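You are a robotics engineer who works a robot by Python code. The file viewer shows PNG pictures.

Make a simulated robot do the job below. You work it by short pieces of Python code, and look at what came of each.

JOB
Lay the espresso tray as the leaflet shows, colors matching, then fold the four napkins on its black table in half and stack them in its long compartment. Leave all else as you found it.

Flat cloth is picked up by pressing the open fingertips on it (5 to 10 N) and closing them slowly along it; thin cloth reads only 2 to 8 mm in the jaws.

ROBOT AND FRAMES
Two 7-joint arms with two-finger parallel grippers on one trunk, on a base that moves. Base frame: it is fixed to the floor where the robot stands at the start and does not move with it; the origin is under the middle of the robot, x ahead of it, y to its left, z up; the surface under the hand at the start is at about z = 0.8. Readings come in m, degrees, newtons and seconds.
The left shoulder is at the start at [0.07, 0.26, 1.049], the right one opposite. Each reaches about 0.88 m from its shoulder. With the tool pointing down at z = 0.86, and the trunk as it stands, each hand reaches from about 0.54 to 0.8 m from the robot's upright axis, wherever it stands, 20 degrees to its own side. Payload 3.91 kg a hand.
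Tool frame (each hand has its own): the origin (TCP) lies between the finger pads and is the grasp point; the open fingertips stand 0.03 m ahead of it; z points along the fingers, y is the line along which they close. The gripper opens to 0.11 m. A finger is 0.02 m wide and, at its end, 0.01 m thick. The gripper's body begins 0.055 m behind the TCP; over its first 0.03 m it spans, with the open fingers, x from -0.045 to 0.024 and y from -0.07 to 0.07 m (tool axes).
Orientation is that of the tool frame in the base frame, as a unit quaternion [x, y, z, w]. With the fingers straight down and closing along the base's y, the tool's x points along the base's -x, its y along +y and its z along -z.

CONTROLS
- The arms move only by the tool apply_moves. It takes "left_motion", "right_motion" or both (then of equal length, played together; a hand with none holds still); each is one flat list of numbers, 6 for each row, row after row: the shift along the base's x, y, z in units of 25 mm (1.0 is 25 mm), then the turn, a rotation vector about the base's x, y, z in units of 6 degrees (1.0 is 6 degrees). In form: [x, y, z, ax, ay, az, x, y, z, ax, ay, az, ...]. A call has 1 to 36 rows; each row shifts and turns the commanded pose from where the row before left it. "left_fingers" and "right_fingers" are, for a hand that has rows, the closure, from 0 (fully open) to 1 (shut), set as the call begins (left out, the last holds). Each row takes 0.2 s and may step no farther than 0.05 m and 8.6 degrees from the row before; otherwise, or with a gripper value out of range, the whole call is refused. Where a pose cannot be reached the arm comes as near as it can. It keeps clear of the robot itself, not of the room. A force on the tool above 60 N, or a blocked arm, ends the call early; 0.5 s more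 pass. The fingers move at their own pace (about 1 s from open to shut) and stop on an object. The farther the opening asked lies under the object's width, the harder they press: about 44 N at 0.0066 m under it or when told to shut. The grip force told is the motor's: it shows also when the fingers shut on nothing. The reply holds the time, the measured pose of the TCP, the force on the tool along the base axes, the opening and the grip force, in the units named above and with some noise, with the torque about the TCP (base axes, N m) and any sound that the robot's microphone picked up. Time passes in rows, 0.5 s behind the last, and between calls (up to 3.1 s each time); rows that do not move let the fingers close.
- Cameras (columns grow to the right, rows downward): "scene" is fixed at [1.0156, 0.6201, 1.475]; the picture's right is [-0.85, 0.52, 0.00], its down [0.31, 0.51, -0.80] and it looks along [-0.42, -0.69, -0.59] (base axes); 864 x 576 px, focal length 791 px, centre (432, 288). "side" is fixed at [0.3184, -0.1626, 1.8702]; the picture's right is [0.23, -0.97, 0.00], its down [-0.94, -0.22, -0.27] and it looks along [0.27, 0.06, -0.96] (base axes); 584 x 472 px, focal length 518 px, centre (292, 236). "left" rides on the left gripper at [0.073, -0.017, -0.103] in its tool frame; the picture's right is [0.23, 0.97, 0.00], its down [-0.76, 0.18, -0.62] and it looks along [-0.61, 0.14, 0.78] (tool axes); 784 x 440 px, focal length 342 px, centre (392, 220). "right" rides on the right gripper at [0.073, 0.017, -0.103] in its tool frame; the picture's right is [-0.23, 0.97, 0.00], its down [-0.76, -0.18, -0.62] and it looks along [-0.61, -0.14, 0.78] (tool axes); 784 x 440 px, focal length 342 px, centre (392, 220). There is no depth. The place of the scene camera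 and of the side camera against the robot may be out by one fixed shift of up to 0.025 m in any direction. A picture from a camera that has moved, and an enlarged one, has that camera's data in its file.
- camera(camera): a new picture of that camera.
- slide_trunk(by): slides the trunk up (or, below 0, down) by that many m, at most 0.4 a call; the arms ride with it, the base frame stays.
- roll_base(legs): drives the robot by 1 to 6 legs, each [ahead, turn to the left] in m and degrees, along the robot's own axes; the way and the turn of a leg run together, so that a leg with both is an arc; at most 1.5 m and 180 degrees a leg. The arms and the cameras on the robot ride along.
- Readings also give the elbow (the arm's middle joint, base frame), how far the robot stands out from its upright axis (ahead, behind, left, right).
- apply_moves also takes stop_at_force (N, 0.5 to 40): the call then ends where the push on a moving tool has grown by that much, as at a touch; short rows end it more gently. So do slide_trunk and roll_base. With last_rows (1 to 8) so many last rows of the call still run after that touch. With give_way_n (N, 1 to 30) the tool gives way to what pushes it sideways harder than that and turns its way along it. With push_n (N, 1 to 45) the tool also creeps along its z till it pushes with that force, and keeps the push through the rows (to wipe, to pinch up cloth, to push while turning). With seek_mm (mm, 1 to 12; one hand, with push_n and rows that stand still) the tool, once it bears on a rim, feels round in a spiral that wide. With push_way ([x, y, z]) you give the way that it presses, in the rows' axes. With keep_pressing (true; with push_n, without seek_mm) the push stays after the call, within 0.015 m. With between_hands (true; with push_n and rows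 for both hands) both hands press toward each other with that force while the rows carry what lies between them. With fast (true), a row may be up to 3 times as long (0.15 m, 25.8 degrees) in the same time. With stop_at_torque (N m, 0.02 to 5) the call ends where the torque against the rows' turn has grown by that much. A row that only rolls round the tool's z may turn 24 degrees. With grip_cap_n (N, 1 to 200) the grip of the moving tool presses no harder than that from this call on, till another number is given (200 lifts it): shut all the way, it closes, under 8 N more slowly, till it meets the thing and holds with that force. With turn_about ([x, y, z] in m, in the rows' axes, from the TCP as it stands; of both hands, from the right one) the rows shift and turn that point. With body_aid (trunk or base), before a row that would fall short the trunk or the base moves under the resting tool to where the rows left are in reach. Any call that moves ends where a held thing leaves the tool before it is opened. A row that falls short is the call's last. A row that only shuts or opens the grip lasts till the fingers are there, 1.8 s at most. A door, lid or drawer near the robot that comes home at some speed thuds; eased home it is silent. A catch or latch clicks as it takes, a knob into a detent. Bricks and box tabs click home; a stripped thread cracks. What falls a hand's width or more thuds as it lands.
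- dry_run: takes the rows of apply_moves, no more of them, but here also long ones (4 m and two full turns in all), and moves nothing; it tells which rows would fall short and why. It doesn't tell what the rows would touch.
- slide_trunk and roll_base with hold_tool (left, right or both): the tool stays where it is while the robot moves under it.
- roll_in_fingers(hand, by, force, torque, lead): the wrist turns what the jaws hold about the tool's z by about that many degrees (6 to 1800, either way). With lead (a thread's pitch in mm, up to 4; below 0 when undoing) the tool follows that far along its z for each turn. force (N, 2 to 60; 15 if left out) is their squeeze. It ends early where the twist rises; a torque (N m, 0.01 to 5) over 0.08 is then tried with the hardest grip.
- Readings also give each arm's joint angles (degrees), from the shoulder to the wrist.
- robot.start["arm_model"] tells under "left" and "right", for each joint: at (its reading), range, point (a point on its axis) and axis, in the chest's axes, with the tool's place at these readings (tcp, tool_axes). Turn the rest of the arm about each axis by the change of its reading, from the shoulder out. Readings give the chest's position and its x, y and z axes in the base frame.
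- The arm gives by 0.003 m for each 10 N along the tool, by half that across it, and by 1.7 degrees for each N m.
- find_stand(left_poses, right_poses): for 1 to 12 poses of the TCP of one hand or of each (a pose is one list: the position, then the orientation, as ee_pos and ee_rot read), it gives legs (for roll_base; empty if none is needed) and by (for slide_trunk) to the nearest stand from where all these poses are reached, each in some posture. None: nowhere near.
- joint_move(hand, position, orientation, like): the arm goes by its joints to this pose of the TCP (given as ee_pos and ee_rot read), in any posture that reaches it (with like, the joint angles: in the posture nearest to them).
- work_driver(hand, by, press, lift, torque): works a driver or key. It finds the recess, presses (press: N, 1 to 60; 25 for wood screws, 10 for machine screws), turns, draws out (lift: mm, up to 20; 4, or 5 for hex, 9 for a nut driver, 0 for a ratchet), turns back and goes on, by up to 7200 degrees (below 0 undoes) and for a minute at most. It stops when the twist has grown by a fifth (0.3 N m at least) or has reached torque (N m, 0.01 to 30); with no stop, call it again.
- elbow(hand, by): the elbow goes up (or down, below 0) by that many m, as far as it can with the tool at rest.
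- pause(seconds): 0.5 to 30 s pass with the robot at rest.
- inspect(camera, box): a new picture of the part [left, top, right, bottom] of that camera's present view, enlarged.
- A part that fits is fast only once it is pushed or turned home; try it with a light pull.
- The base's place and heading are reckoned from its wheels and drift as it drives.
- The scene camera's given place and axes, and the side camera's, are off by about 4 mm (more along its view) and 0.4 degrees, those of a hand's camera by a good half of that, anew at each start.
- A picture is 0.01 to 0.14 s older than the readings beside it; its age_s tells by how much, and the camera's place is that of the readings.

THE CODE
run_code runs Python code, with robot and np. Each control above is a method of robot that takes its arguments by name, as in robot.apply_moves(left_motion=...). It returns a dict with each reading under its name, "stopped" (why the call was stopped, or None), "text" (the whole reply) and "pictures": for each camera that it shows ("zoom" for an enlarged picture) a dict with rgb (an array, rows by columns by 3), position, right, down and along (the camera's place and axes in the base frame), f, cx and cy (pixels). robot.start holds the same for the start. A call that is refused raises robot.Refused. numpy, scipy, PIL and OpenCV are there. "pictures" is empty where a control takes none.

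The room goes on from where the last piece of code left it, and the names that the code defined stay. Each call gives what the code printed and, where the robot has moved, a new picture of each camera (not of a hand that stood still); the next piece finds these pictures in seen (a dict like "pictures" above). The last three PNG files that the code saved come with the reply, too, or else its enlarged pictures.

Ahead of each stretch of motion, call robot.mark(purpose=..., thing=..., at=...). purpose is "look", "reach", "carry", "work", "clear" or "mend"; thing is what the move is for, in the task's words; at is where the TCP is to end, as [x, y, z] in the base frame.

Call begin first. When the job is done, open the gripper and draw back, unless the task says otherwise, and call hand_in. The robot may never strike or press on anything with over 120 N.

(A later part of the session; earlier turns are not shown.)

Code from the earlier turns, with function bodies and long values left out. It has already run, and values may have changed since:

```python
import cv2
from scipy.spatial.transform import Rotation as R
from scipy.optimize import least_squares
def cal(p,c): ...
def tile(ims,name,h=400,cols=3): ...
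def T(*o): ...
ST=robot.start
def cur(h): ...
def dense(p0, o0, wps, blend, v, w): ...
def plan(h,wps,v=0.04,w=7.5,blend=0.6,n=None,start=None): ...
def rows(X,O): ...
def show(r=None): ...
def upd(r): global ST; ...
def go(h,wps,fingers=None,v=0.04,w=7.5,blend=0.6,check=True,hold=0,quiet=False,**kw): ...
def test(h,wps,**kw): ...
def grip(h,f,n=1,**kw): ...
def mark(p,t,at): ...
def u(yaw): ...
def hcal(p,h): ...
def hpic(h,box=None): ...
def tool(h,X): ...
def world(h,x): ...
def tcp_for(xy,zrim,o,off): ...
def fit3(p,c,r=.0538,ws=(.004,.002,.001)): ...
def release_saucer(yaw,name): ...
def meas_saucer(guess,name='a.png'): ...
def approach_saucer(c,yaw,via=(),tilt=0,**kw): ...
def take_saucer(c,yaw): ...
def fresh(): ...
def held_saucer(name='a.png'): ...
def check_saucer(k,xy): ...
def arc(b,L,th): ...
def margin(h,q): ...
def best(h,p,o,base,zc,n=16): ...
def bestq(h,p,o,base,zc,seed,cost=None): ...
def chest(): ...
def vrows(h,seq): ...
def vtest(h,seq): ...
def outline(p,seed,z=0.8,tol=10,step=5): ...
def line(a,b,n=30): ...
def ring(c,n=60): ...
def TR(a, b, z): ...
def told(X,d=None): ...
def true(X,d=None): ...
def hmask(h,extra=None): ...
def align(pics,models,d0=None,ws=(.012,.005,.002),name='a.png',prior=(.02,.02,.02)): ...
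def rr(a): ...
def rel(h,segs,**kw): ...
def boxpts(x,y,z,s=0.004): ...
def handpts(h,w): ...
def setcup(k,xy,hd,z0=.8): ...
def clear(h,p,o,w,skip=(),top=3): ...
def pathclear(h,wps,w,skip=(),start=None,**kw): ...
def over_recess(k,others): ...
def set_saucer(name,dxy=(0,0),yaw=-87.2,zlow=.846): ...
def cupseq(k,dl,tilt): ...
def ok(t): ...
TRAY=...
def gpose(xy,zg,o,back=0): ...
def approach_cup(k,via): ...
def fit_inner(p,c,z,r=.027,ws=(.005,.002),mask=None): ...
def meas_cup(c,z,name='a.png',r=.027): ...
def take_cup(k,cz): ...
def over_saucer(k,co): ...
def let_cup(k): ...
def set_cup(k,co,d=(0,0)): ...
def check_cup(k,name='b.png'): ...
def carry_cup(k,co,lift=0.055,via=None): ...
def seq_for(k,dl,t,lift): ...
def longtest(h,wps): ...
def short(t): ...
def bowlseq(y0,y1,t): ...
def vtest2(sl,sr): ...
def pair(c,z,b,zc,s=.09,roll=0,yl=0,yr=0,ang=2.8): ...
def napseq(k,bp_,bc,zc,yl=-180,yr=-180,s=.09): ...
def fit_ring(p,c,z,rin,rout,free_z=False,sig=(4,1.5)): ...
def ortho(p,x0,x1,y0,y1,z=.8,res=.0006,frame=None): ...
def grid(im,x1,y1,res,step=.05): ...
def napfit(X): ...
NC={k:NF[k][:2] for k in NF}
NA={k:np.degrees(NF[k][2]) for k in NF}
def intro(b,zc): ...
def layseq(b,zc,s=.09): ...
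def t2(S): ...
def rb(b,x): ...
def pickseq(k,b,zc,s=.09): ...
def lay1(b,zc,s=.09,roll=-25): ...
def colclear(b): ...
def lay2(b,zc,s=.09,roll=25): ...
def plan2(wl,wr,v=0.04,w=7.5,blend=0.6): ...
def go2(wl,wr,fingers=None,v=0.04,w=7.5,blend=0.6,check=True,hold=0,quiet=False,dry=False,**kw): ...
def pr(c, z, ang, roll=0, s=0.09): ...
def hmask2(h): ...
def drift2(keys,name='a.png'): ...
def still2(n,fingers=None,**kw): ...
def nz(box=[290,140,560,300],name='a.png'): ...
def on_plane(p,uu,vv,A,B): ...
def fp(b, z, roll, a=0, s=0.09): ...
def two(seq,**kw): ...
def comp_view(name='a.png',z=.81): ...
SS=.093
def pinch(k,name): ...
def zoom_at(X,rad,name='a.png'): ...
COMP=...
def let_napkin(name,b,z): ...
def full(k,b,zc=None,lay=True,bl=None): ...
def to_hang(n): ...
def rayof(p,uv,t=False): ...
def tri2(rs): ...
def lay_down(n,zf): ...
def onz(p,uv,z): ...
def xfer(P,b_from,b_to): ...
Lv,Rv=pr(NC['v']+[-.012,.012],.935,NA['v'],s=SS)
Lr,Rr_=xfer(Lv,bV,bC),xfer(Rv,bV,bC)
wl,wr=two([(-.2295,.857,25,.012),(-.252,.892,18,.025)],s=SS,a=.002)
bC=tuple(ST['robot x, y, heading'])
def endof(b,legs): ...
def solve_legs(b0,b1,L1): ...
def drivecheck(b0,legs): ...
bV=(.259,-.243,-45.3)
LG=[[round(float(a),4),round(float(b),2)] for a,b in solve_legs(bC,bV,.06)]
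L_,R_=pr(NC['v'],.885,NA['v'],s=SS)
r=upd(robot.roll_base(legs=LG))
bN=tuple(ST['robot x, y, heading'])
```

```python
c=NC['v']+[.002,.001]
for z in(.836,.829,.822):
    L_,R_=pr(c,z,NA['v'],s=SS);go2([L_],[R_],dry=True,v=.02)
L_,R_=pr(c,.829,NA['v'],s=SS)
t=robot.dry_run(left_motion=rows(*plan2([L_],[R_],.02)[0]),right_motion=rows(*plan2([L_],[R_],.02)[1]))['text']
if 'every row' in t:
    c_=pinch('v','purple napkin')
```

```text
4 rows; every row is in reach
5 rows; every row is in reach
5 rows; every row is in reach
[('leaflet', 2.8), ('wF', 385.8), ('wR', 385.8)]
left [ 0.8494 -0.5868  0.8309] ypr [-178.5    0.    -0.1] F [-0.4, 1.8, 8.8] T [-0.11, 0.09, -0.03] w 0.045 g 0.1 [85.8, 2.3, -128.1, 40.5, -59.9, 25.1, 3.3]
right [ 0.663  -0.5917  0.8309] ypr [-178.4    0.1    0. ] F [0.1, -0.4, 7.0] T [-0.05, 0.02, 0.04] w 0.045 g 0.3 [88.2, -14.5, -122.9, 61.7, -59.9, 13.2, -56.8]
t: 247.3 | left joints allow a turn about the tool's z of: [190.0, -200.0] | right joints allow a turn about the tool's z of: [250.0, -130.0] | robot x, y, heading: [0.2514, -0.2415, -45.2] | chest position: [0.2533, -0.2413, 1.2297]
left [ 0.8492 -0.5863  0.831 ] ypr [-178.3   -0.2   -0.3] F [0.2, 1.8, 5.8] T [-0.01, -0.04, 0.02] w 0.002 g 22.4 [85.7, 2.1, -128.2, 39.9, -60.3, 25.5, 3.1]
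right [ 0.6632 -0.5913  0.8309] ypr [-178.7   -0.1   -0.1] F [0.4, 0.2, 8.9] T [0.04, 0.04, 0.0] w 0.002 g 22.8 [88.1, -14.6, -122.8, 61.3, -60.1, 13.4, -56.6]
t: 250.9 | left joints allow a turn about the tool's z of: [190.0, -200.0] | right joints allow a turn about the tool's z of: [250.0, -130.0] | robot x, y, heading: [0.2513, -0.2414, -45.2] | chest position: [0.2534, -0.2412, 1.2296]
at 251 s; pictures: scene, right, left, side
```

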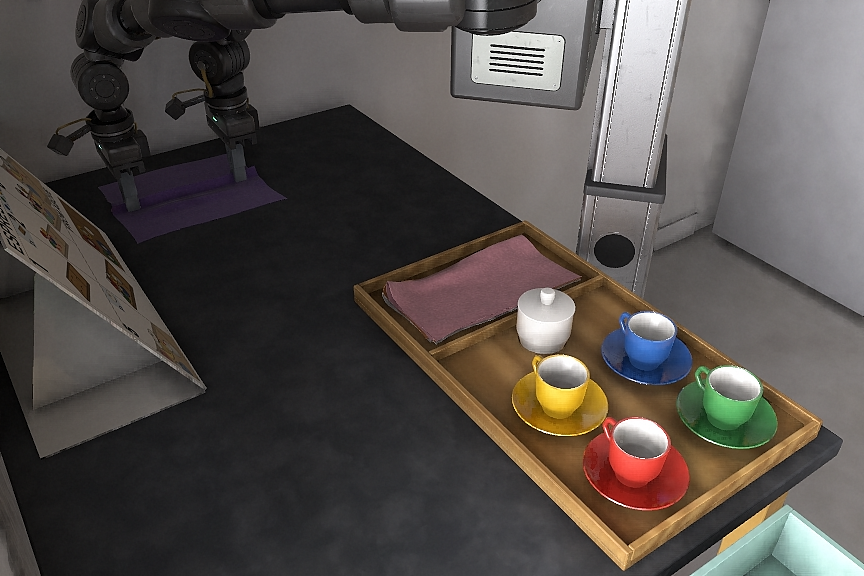

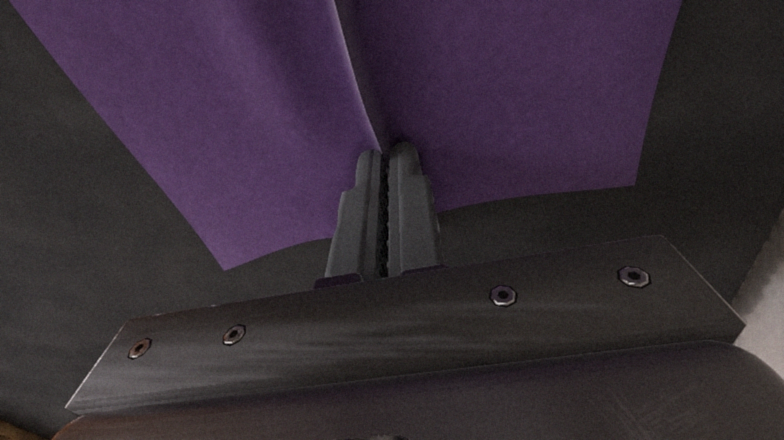

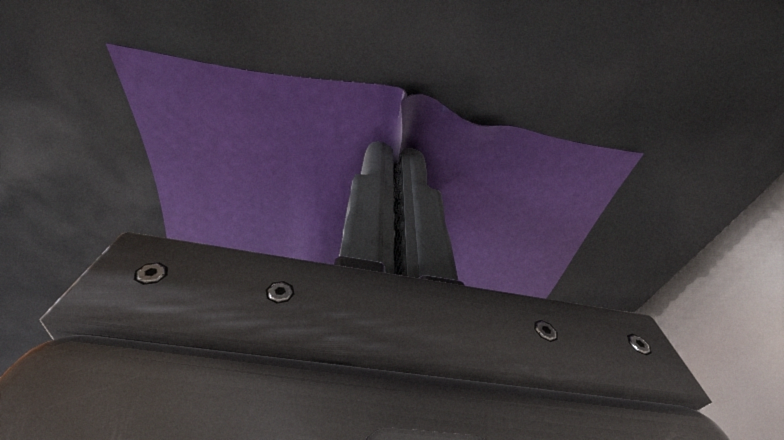

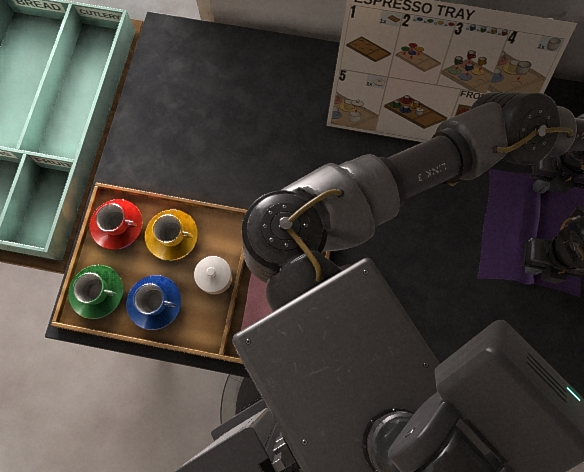

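```python
k='v'
L0,R0=pr(c_+[-.004,0],.93,NA[k],s=SS); L_,R_=pr(c_+[-.03,.012],.997,NA[k],s=SS)
mark('work','purple napkin',L_[0])
print(pathclear('left',[L0,L_],.002))
go2([(*L0,.018),(*L_,.022)],[(*R0,.018),(*R_,.022)])
nz([20,50,280,250],'a.png');
bN=tuple(ST['robot x, y, heading']);LB=[[-a,-b] for a,b in LG[::-1]];print(endof(bN,LB));drivecheck(bN,LB)
```

```text
[('leaflet', 2.3), ('wF', 384.6), ('wR', 384.6)]
left [ 0.8199 -0.5761  0.9929] ypr [-178.4   -0.1   -0.1] F [0.0, 0.1, -0.1] T [-0.02, 0.03, -0.01] w 0.002 g 22.0 [103.3, 10.7, -115.9, 65.2, -74.1, 21.7, 11.5]
right [ 0.6341 -0.5813  0.993 ] ypr [-178.3   -0.1   -0.2] F [0.1, -0.4, -0.1] T [0.04, -0.02, -0.01] w 0.002 g 22.8 [105.5, -6.6, -109.1, 82.9, -71.0, 18.0, -47.2]
t: 254.2 | left joints allow a turn about the tool's z of: [200.0, -160.0] | right joints allow a turn about the tool's z of: [220.0, -140.0] | robot x, y, heading: [0.2513, -0.2414, -45.2] | chest position: [0.2547, -0.2423, 1.2295]
elbows [0.779, -0.343, 1.303] [0.424, -0.681, 1.319]
(np.float64(0.09167536675109977), np.float64(0.0006374835197197806), np.float64(-30.000000000000004))
col 0.043 {'left_ee_pos': (np.float64(0.82), np.float64(-0.604)), 'right_ee_pos': (np.float64(0.634), np.float64(-0.581)), 'left_elbow': (np.float64(0.779), np.float64(-0.37)), 'right_elbow': (np.float64(0.424), np.float64(-0.681))}
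at 255 s; pictures: scene, right, left, side, a.png
```

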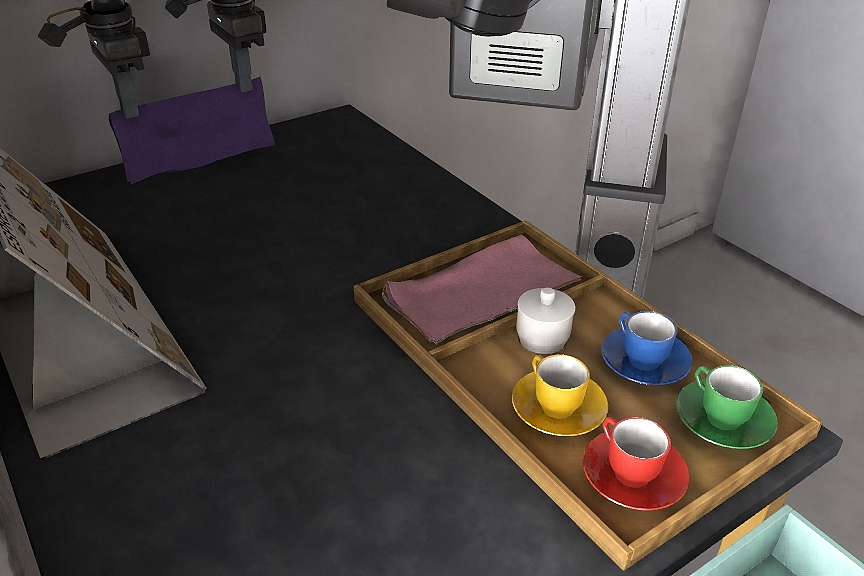

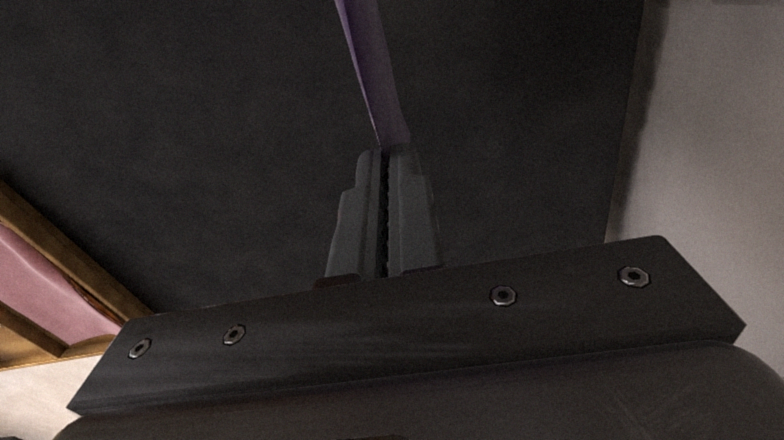

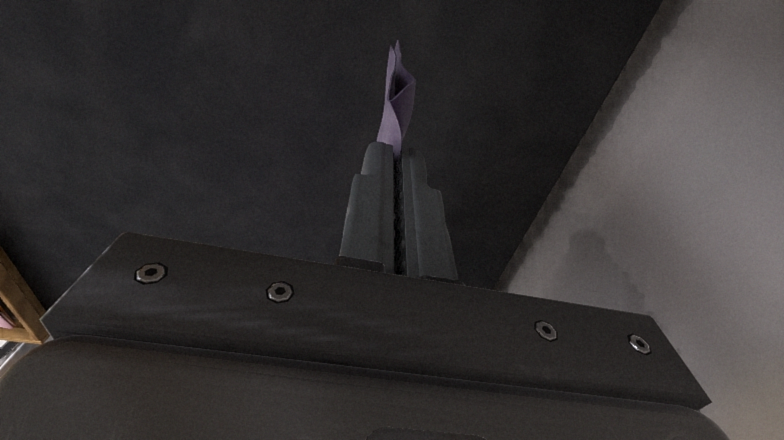

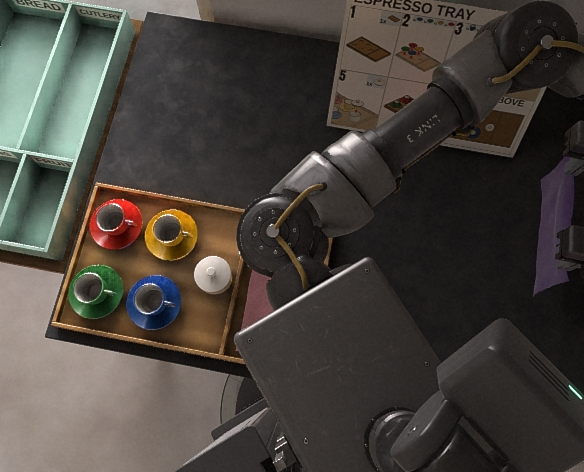

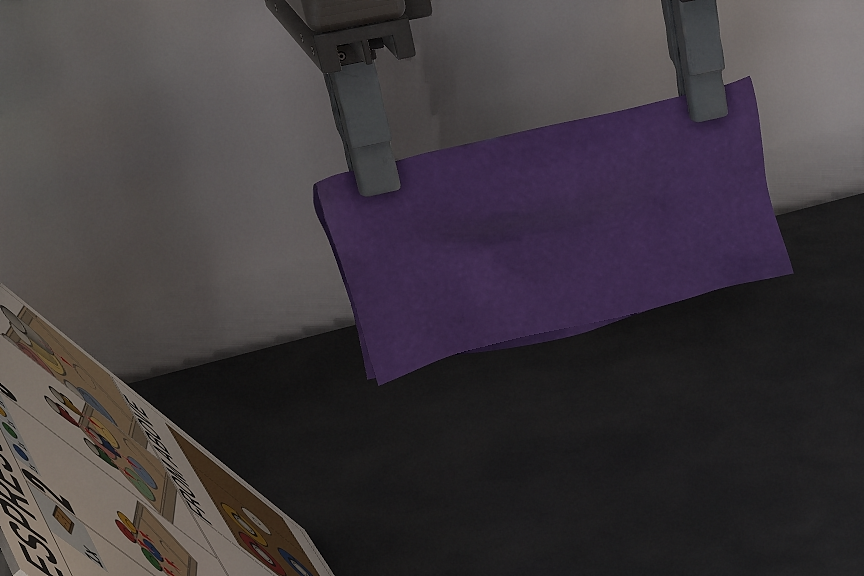

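```python
mark('carry','purple napkin',fp(-.2175,.835,25,a=.002,s=SS)[0][0])
r=upd(robot.roll_base(legs=LB));show(r);print(r['left_elbow'],r['right_elbow'])
pl_,pr_=hpic('left'),hpic('right')
for nm,M in(('COMP',COMP),('TRAY',TRAY)):
    print(nm)
    try: d=align([(pl_,hmask2('left')),(pr_,hmask2('right'))],M,d0=(0,.004,0),prior=(.02,.02,.005),ws=(.005,.003,.002),name='a.png' if nm=='TRAY' else None)
    except Exception as e:print(e)
```

```text
left [ 0.731  -0.1733  0.9929] ypr [-163.     0.1    0. ] F [0.0, 0.2, 0.2] T [-0.05, 0.03, -0.01] w 0.002 g 22.0 [103.3, 10.9, -115.7, 65.6, -74.1, 21.3, 11.8]
right [ 0.5534 -0.2282  0.9919] ypr [-162.9    0.1   -0.2] F [0.4, -0.4, 0.0] T [0.05, 0.0, -0.04] w 0.002 g 23.1 [105.4, -6.4, -109.1, 83.2, -70.8, 17.6, -47.1]
t: 259.1 | robot x, y, heading: [0.0984, -0.002, -29.9] | chest position: [0.0976, -0.0022, 1.2295]
[0.63, 0.042, 1.303] [0.377, -0.381, 1.319]
COMP
drift mm,mm,deg [-0.2 -0.3] 0.42 n 61 med 0.3
TRAY
drift mm,mm,deg [-0.4  0. ] 0.55 n 44 med 0.25
at 260 s; pictures: scene, right, left, side, a.png
```

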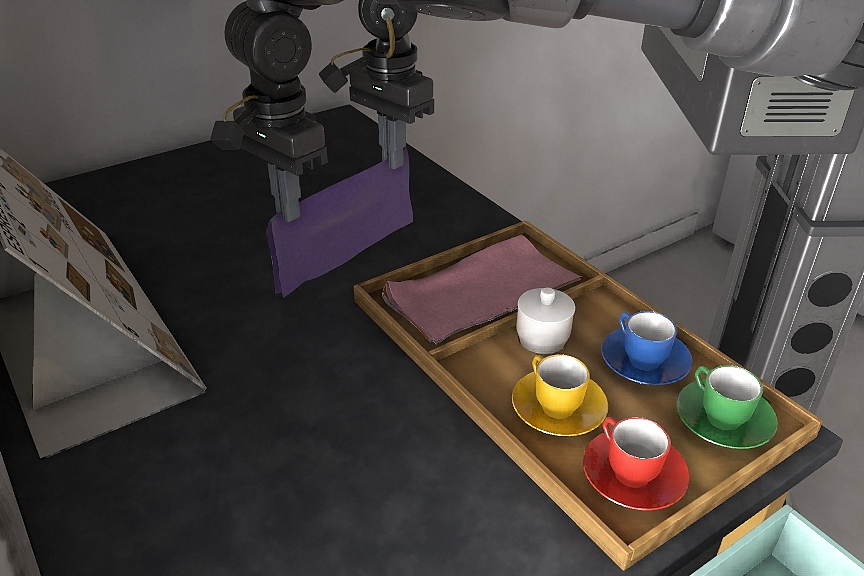

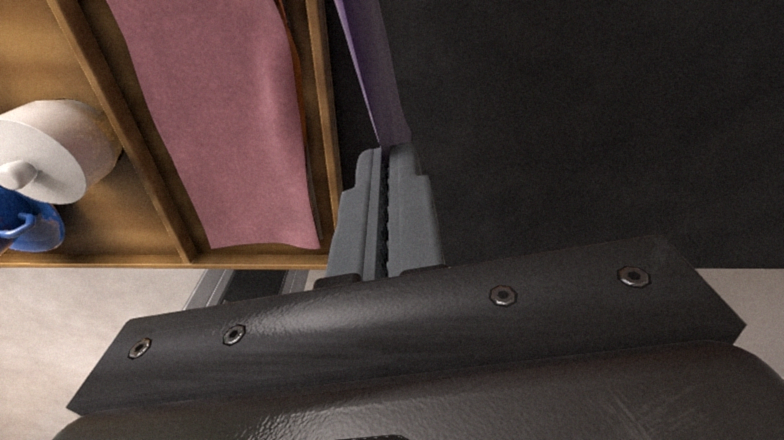

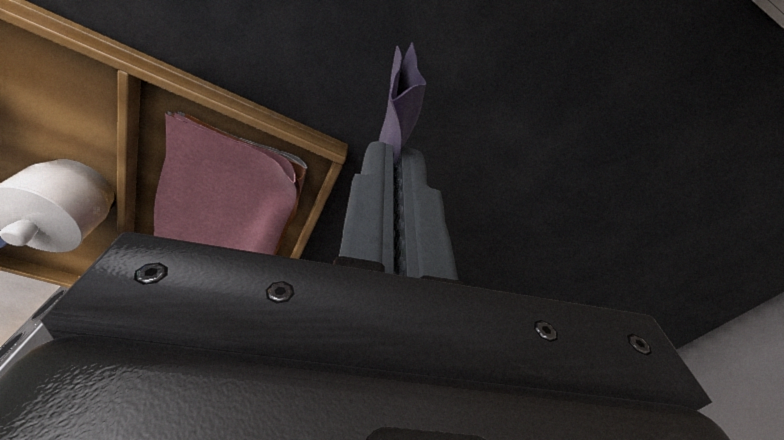

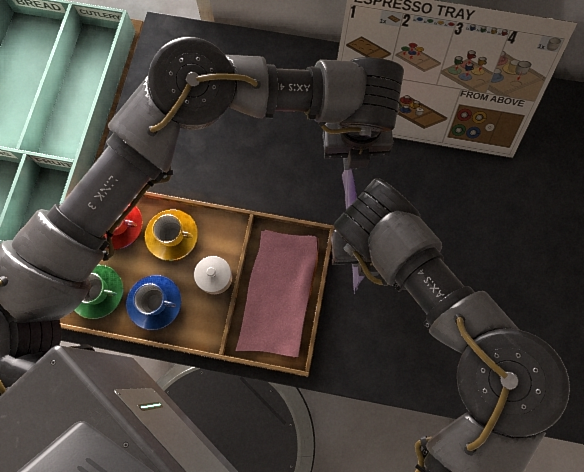

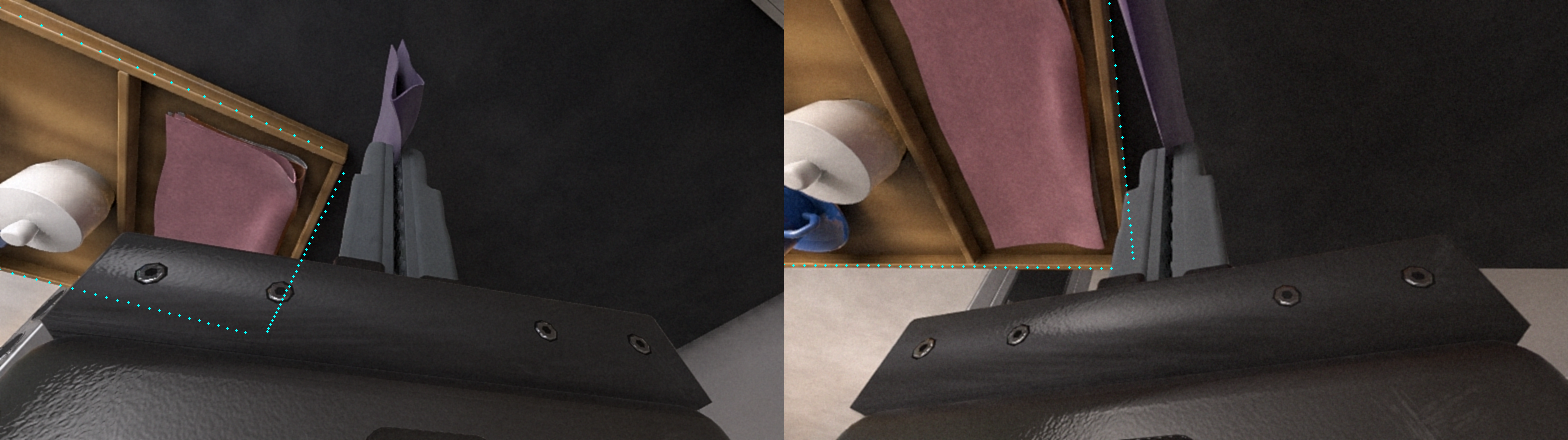

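```python
for d0 in[(0,0,0),(0,.004,0),(0,.008,0),(.003,.006,0)]:
    d=align([(pl_,hmask2('left')),(pr_,hmask2('right'))],TRAY+COMP,d0=d0,prior=(.02,.02,.005),ws=(.003,.002,.002),name=None)
print([ (np.round(R.from_euler('z',-2.77,degrees=True).apply(m[0][[0,-1]]-[.4825,.0755,0]),4).tolist()) for m in TRAY+COMP])
DR=np.array([0,.003,0.])
fr=lambda X:told(np.c_[np.array([.4825,.0755])+R.from_euler('z',2.77,degrees=True).apply(X*[1,1,0])[:,:2],X[:,2]])
o=[grid(cv2.convertScaleAbs(ortho(p,-.175,.175,-.285,-.06,z=.826,res=.0005,frame=fr),alpha=1.3),.175,-.06,.0005) for p in(pl_,pr_)]
tile(o,'a.png',h=900)
```

```text
drift mm,mm,deg [-0.1 -0.3] 0.37 n 102 med 0.28
drift mm,mm,deg [-0.7  5.6] 0.5 n 95 med 0.32
drift mm,mm,deg [-0.7  5.6] 0.53 n 98 med 0.32
drift mm,mm,deg [5.8 6.8] 1.25 n 113 med 0.65
[[[0.155, -0.234, 0.826], [0.155, 0.234, 0.826]], [[-0.155, -0.234, 0.826], [-0.155, 0.234, 0.826]], [[-0.1395, 0.26, 0.826], [0.1395, 0.26, 0.826]], [[-0.1395, -0.26, 0.826], [0.1395, -0.26, 0.826]], [[0.147, -0.2425, 0.826], [0.147, -0.1075, 0.826]], [[0.155, -0.225, 0.826], [0.155, 0.225, 0.826]], [[-0.155, -0.2275, 0.826], [-0.155, 0.1775, 0.826]], [[-0.135, -0.26, 0.826], [0.135, -0.26, 0.826]]]
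at 260 s; pictures: a.png
```

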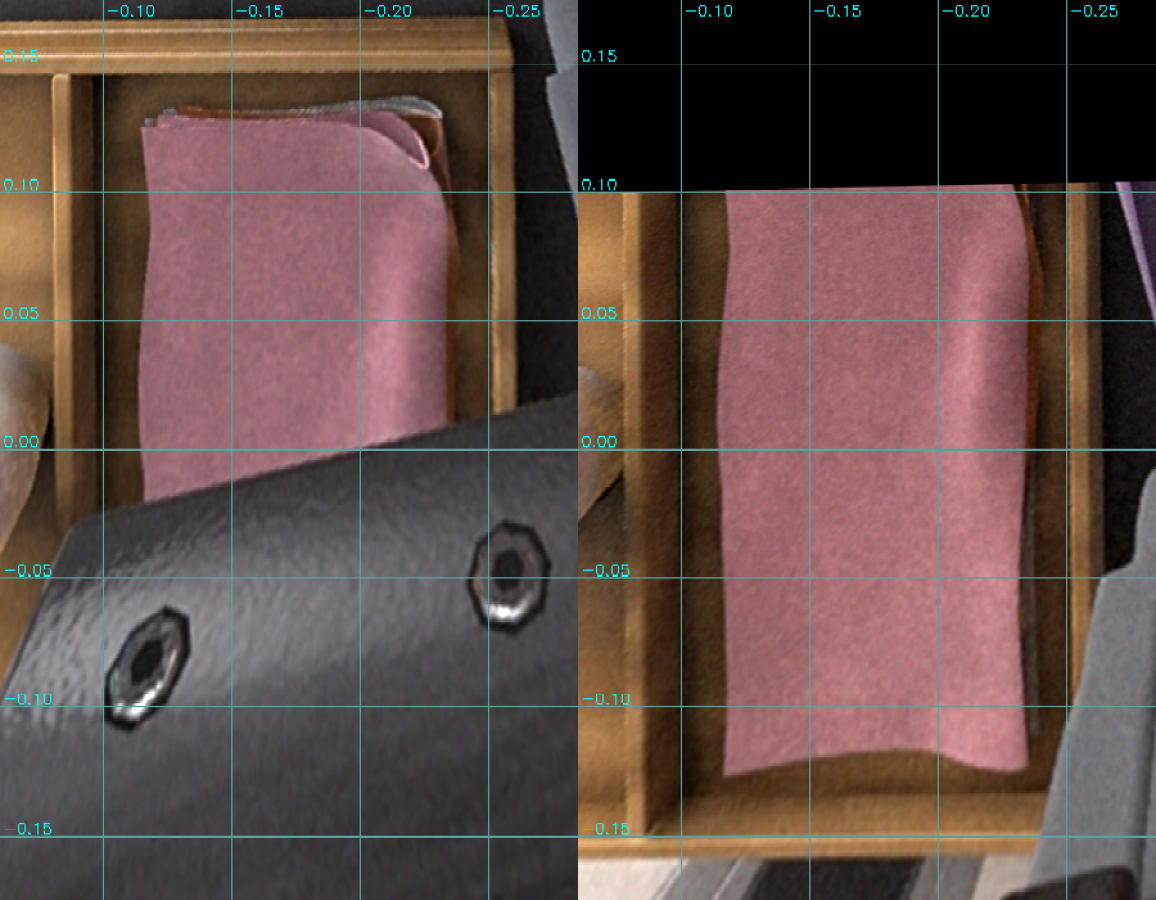

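```python
DR=np.array([-.0005,.0045,np.radians(.3)])
wl,wr=two([(-.215,.971,15,.028),(-.114,.960,25,.02),(-.114,.9355,25,.012)],s=SS,a=.002)
print(pathclear('left',wl,.002),pathclear('right',wr,.002))
go2(wl,wr,v=.03,blend=0.8)
ps=nz([340,130,620,375],'a.png');pl_,pr_=hpic('left'),hpic('right')
```

```text
[('bowl', 95.2), ('knob', 109.1), ('wD', 109.6), ('wF', 137.2)] [('bowl', 93.1), ('knob', 106.6), ('wD', 109.6), ('wN', 138.5)]
left [ 0.5835 -0.0413  0.9633] ypr [-176.9   -0.2  -25.1] F [0.0, 1.1, -0.4] T [-0.14, 0.0, 0.01] w 0.002 g 21.5 [110.6, 9.5, -128.5, 107.6, -72.8, 24.1, 31.1]
right [ 0.3981 -0.0514  0.9629] ypr [-176.8   -0.   -25. ] F [-0.1, 0.5, 0.3] T [-0.11, -0.04, -0.02] w 0.002 g 22.4 [89.4, -4.6, -94.8, 117.1, -61.2, -1.8, -2.5]
t: 264.1 | left joints allow a turn about the tool's z of: [200.0, -140.0] | right joints allow a turn about the tool's z of: [170.0, -170.0] | robot x, y, heading: [0.0984, -0.002, -29.9] | chest position: [0.0977, -0.0018, 1.2296]
elbows [0.619, 0.042, 1.344] [0.383, -0.396, 1.223]
at 265 s; pictures: scene, right, left, side, a.png
```

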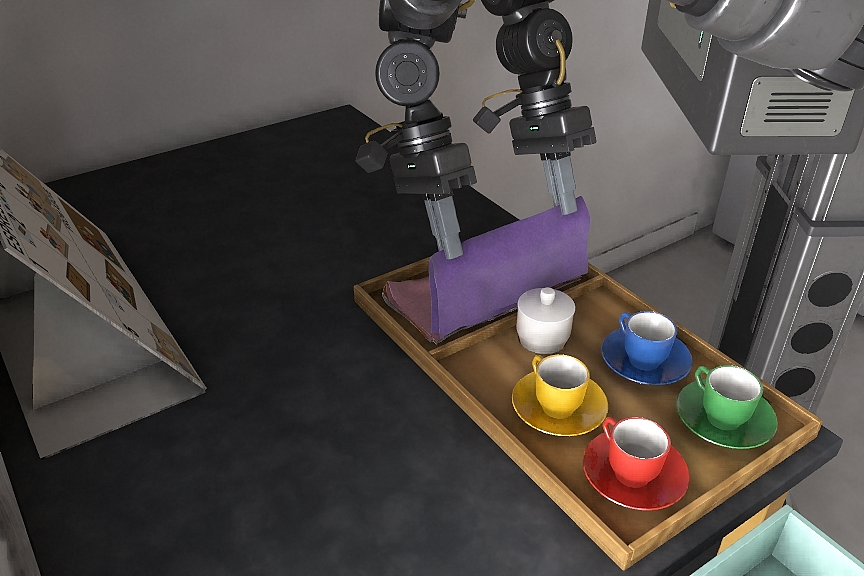

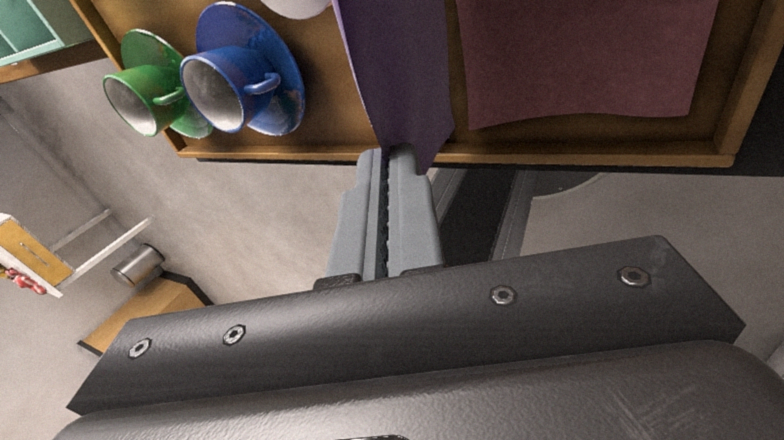

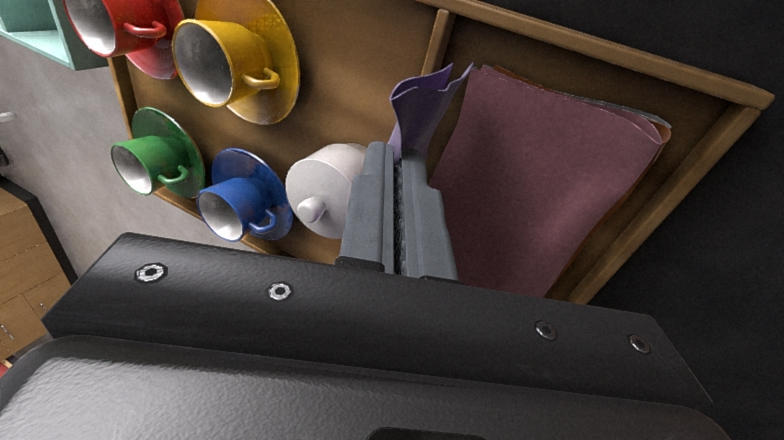

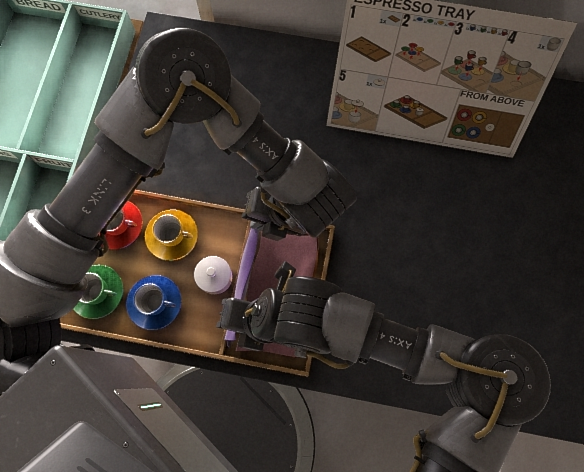

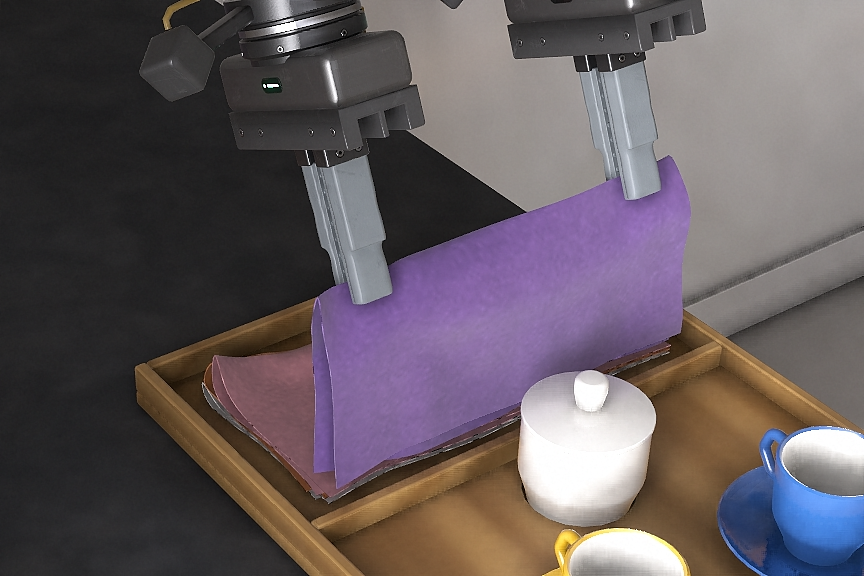

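```python
DR=np.array([-.0005,.0035,np.radians(.3)])
lay_down(2.7,.835)
comp_view()
```

```text
left [ 0.5885 -0.1467  0.8617] ypr [-176.9    0.3  -24.8] F [0.0, 1.4, -0.2] T [-0.18, 0.02, 0.01] w 0.002 g 22.1 [95.9, -7.9, -134.2, 75.6, -70.9, 26.6, 21.7]
right [ 0.4029 -0.1565  0.8621] ypr [-176.8   -0.   -25. ] F [0.2, 0.5, 0.4] T [-0.12, 0.0, 0.0] w 0.002 g 22.7 [79.8, 10.7, -104.5, 112.8, -55.4, -5.5, -25.7]
t: 268.9 | left joints allow a turn about the tool's z of: [200.0, -150.0] | right joints allow a turn about the tool's z of: [200.0, -150.0] | robot x, y, heading: [0.0984, -0.002, -29.9] | chest position: [0.0975, -0.0016, 1.2298]
elbows [0.573, -0.061, 1.246] [0.328, -0.482, 1.155]
at 269 s; pictures: scene, right, left, side, a.png
```

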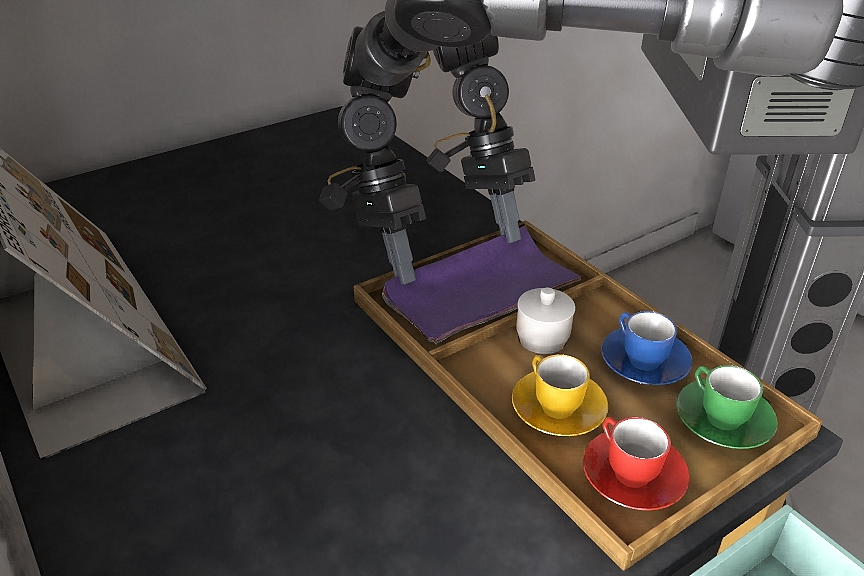

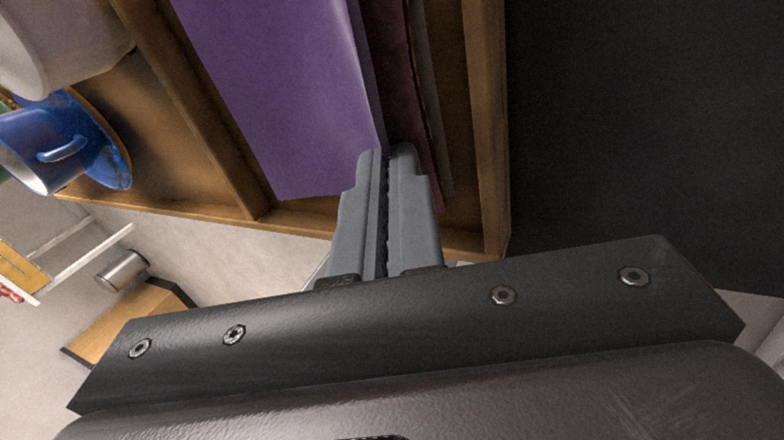

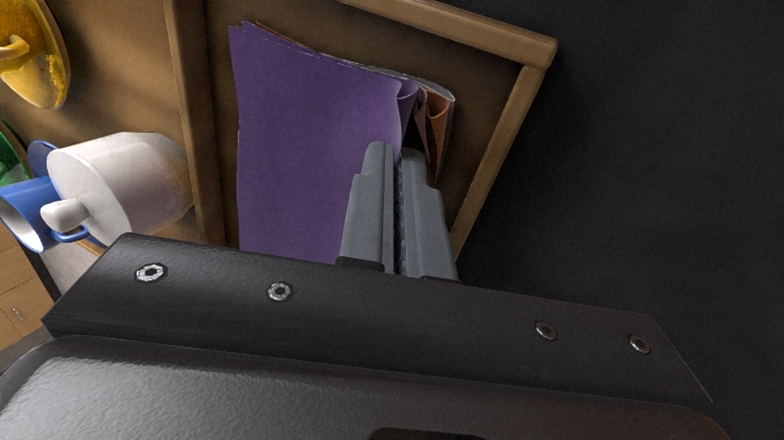

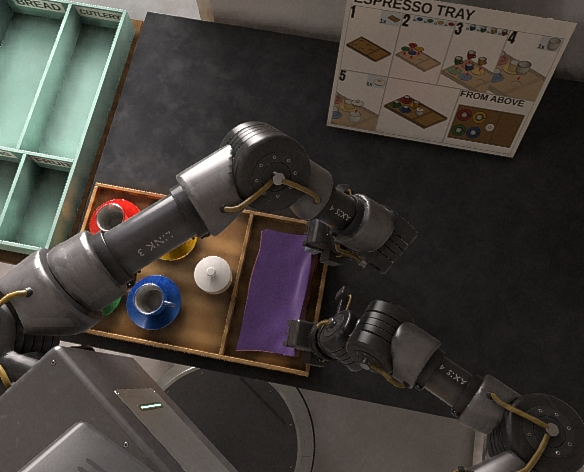

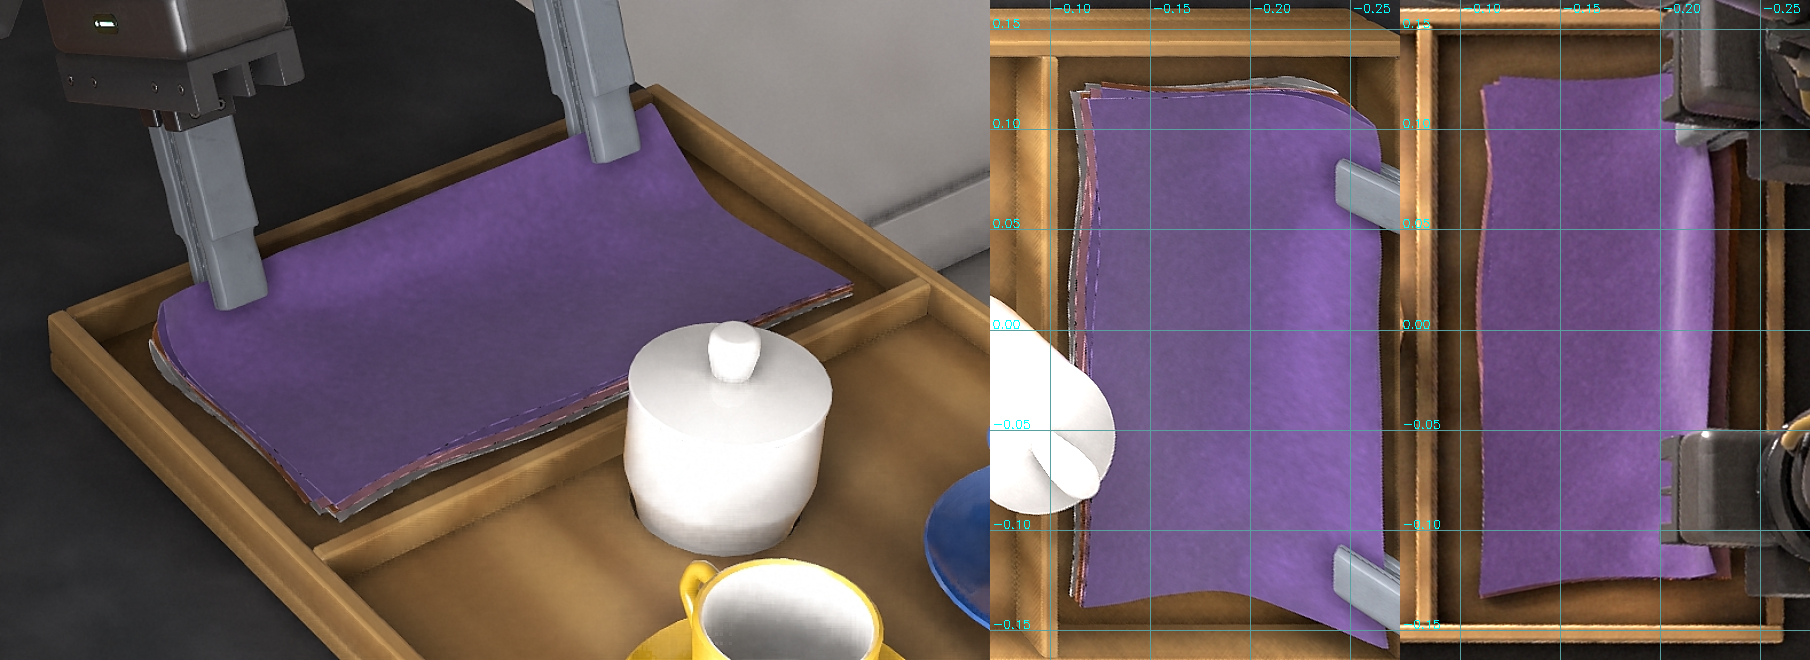

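```python
wl,wr=two([(-.2295,.861,25,.012),(-.252,.90,18,.025)],s=SS,a=.002)
l3,r3=two([(-.33,1.0,0,.03)],s=.11,a=.02)
go2(wl+l3,wr+r3,blend=.6,dry=True)
mark('clear','purple napkin',l3[-1][0])
still2(1,fingers=0.84)
go2(wl,wr,blend=.5,quiet=True)
go2(l3,r3,fingers=0.0,v=.03)
comp_view()
```

```text
10 rows; every row is in reach
left [ 0.5888 -0.1467  0.8615] ypr [-176.9    0.3  -24.8] F [0.1, 1.4, -0.1] T [-0.17, 0.0, 0.01] w 0.018 g 0.1 [95.9, -7.9, -134.2, 75.6, -70.9, 26.6, 21.7]
right [ 0.403  -0.1566  0.8619] ypr [-176.8   -0.   -25. ] F [0.1, 0.3, 0.2] T [-0.07, 0.01, -0.01] w 0.018 g 0.1 [79.8, 10.7, -104.5, 112.8, -55.4, -5.5, -25.7]
t: 269.7 | left joints allow a turn about the tool's z of: [200.0, -150.0] | right joints allow a turn about the tool's z of: [200.0, -150.0] | robot x, y, heading: [0.0984, -0.002, -29.9] | chest position: [0.0975, -0.0018, 1.2298]
left [ 0.6287 -0.2448  1.0295] ypr [-176.4    0.3    0.4] F [0.1, 0.9, 0.1] T [-0.12, 0.02, 0.0] w 0.1098 g 0.0 [113.0, 0.2, -121.3, 77.8, -63.8, 28.5, 21.4]
right [ 0.4093 -0.2556  1.0294] ypr [-176.8   -0.1   -0. ] F [0.1, -0.5, 0.1] T [0.05, -0.02, 0.0] w 0.1095 g 0.1 [113.1, 8.9, -104.5, 122.9, -68.7, 13.5, -9.5]
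t: 273.0 | left joints allow a turn about the tool's z of: [210.0, -160.0] | right joints allow a turn about the tool's z of: [180.0, -160.0] | robot x, y, heading: [0.0984, -0.002, -29.9] | chest position: [0.0979, -0.0018, 1.229]
elbows [0.583, -0.01, 1.362] [0.318, -0.462, 1.37]
at 273 s; pictures: scene, right, left, side, a.png
```

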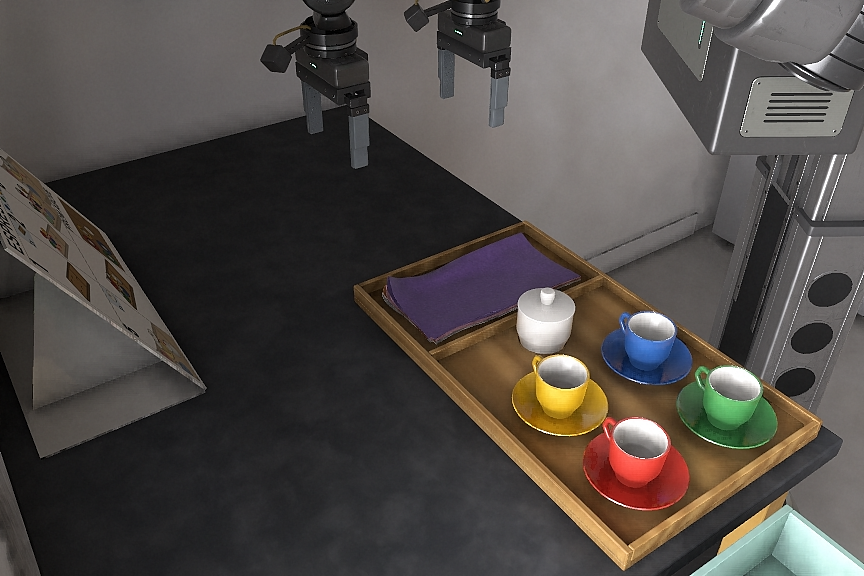

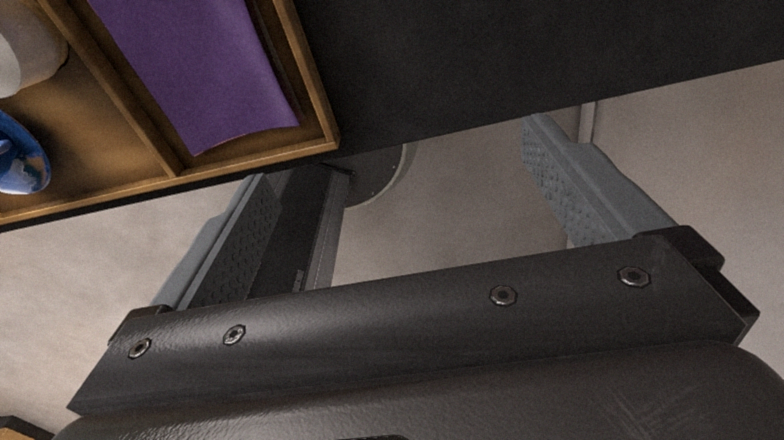

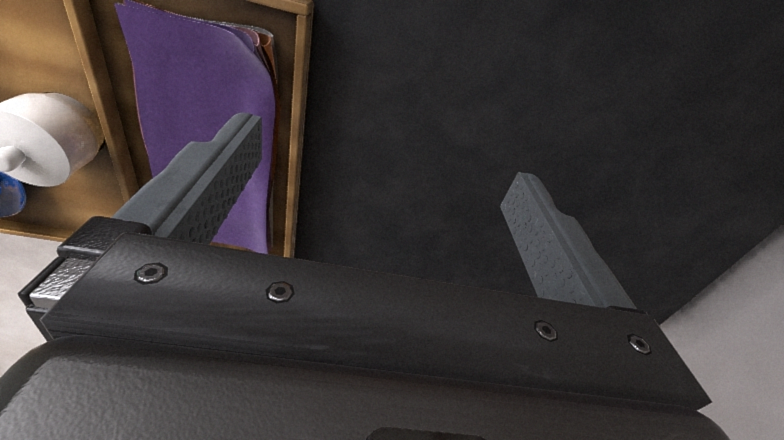

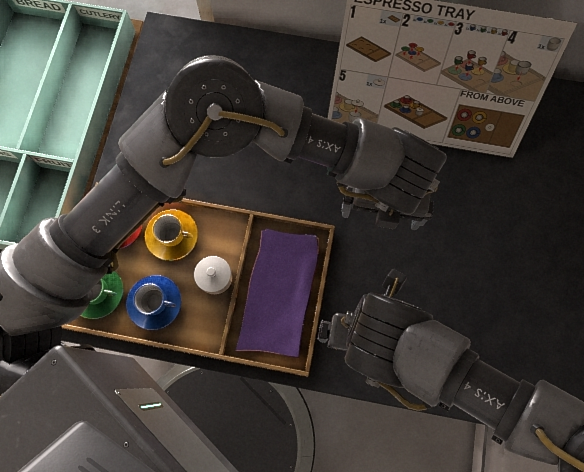

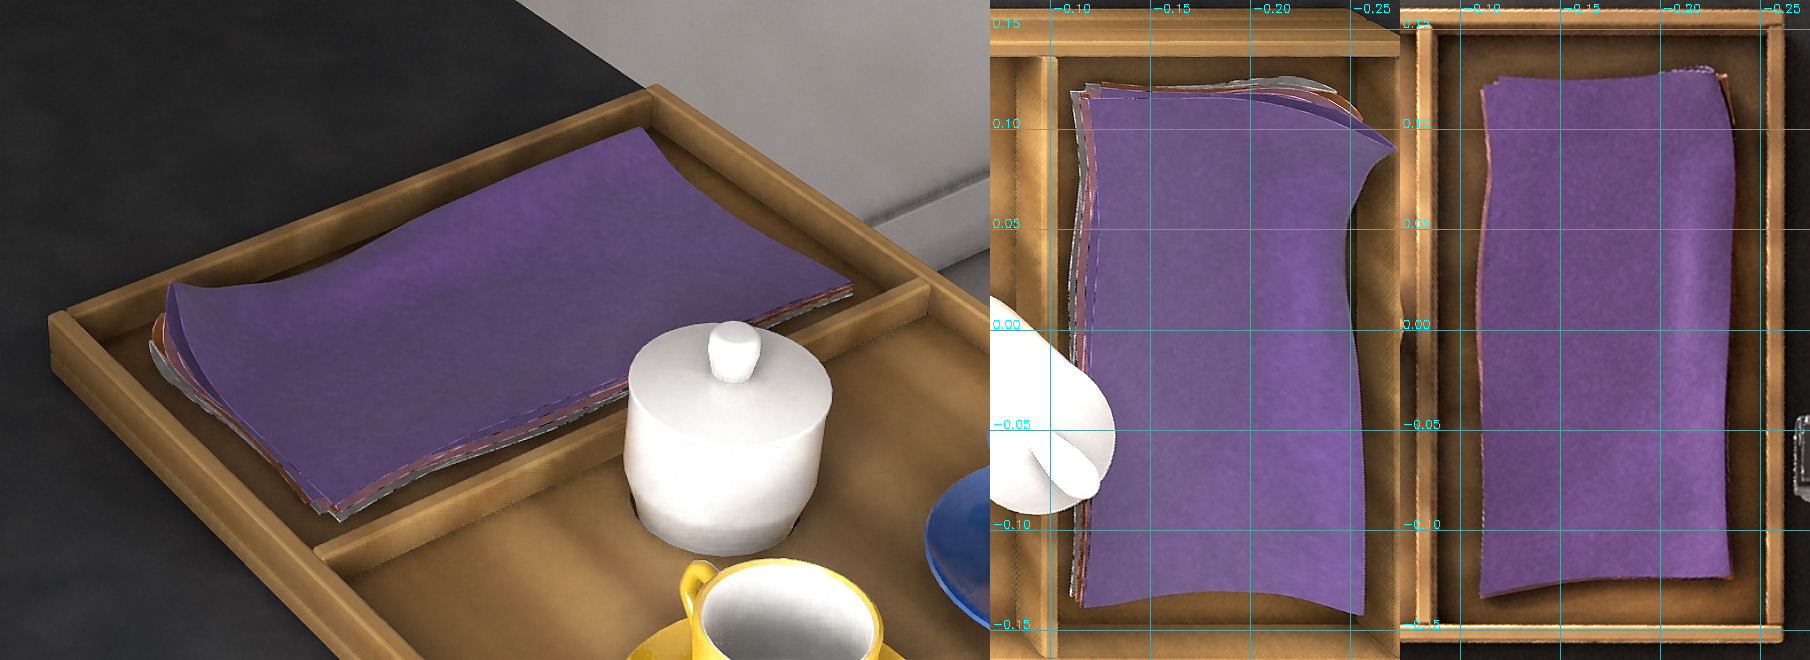

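```python
zs=cal(robot.inspect(camera='scene',box=[365,255,465,345])['pictures']['zoom'],'scene')
zl=hpic('left',[190,0,330,100])
tile([zs['rgb'],zl['rgb']],'a.png',h=600)
print(zs['rgb'].shape,zl['rgb'].shape)
z1=robot.inspect(camera='scene',box=[480,265,830,575])['pictures']['zoom']
z2=robot.inspect(camera='side',box=[420,60,540,160])['pictures']['zoom']
tile([z1['rgb'],z2['rgb']],'b.png',h=700)
s0=robot.start['pictures']
tile([s0['scene']['rgb'],robot.camera(camera='scene')['pictures']['scene']['rgb'],s0['side']['rgb'],robot.camera(camera='side')['pictures']['side']['rgb']],'c.png',h=520,cols=2)
```

```text
(576, 864, 3) (440, 784, 3)
at 273 s; pictures: a.png, b.png, c.png
```

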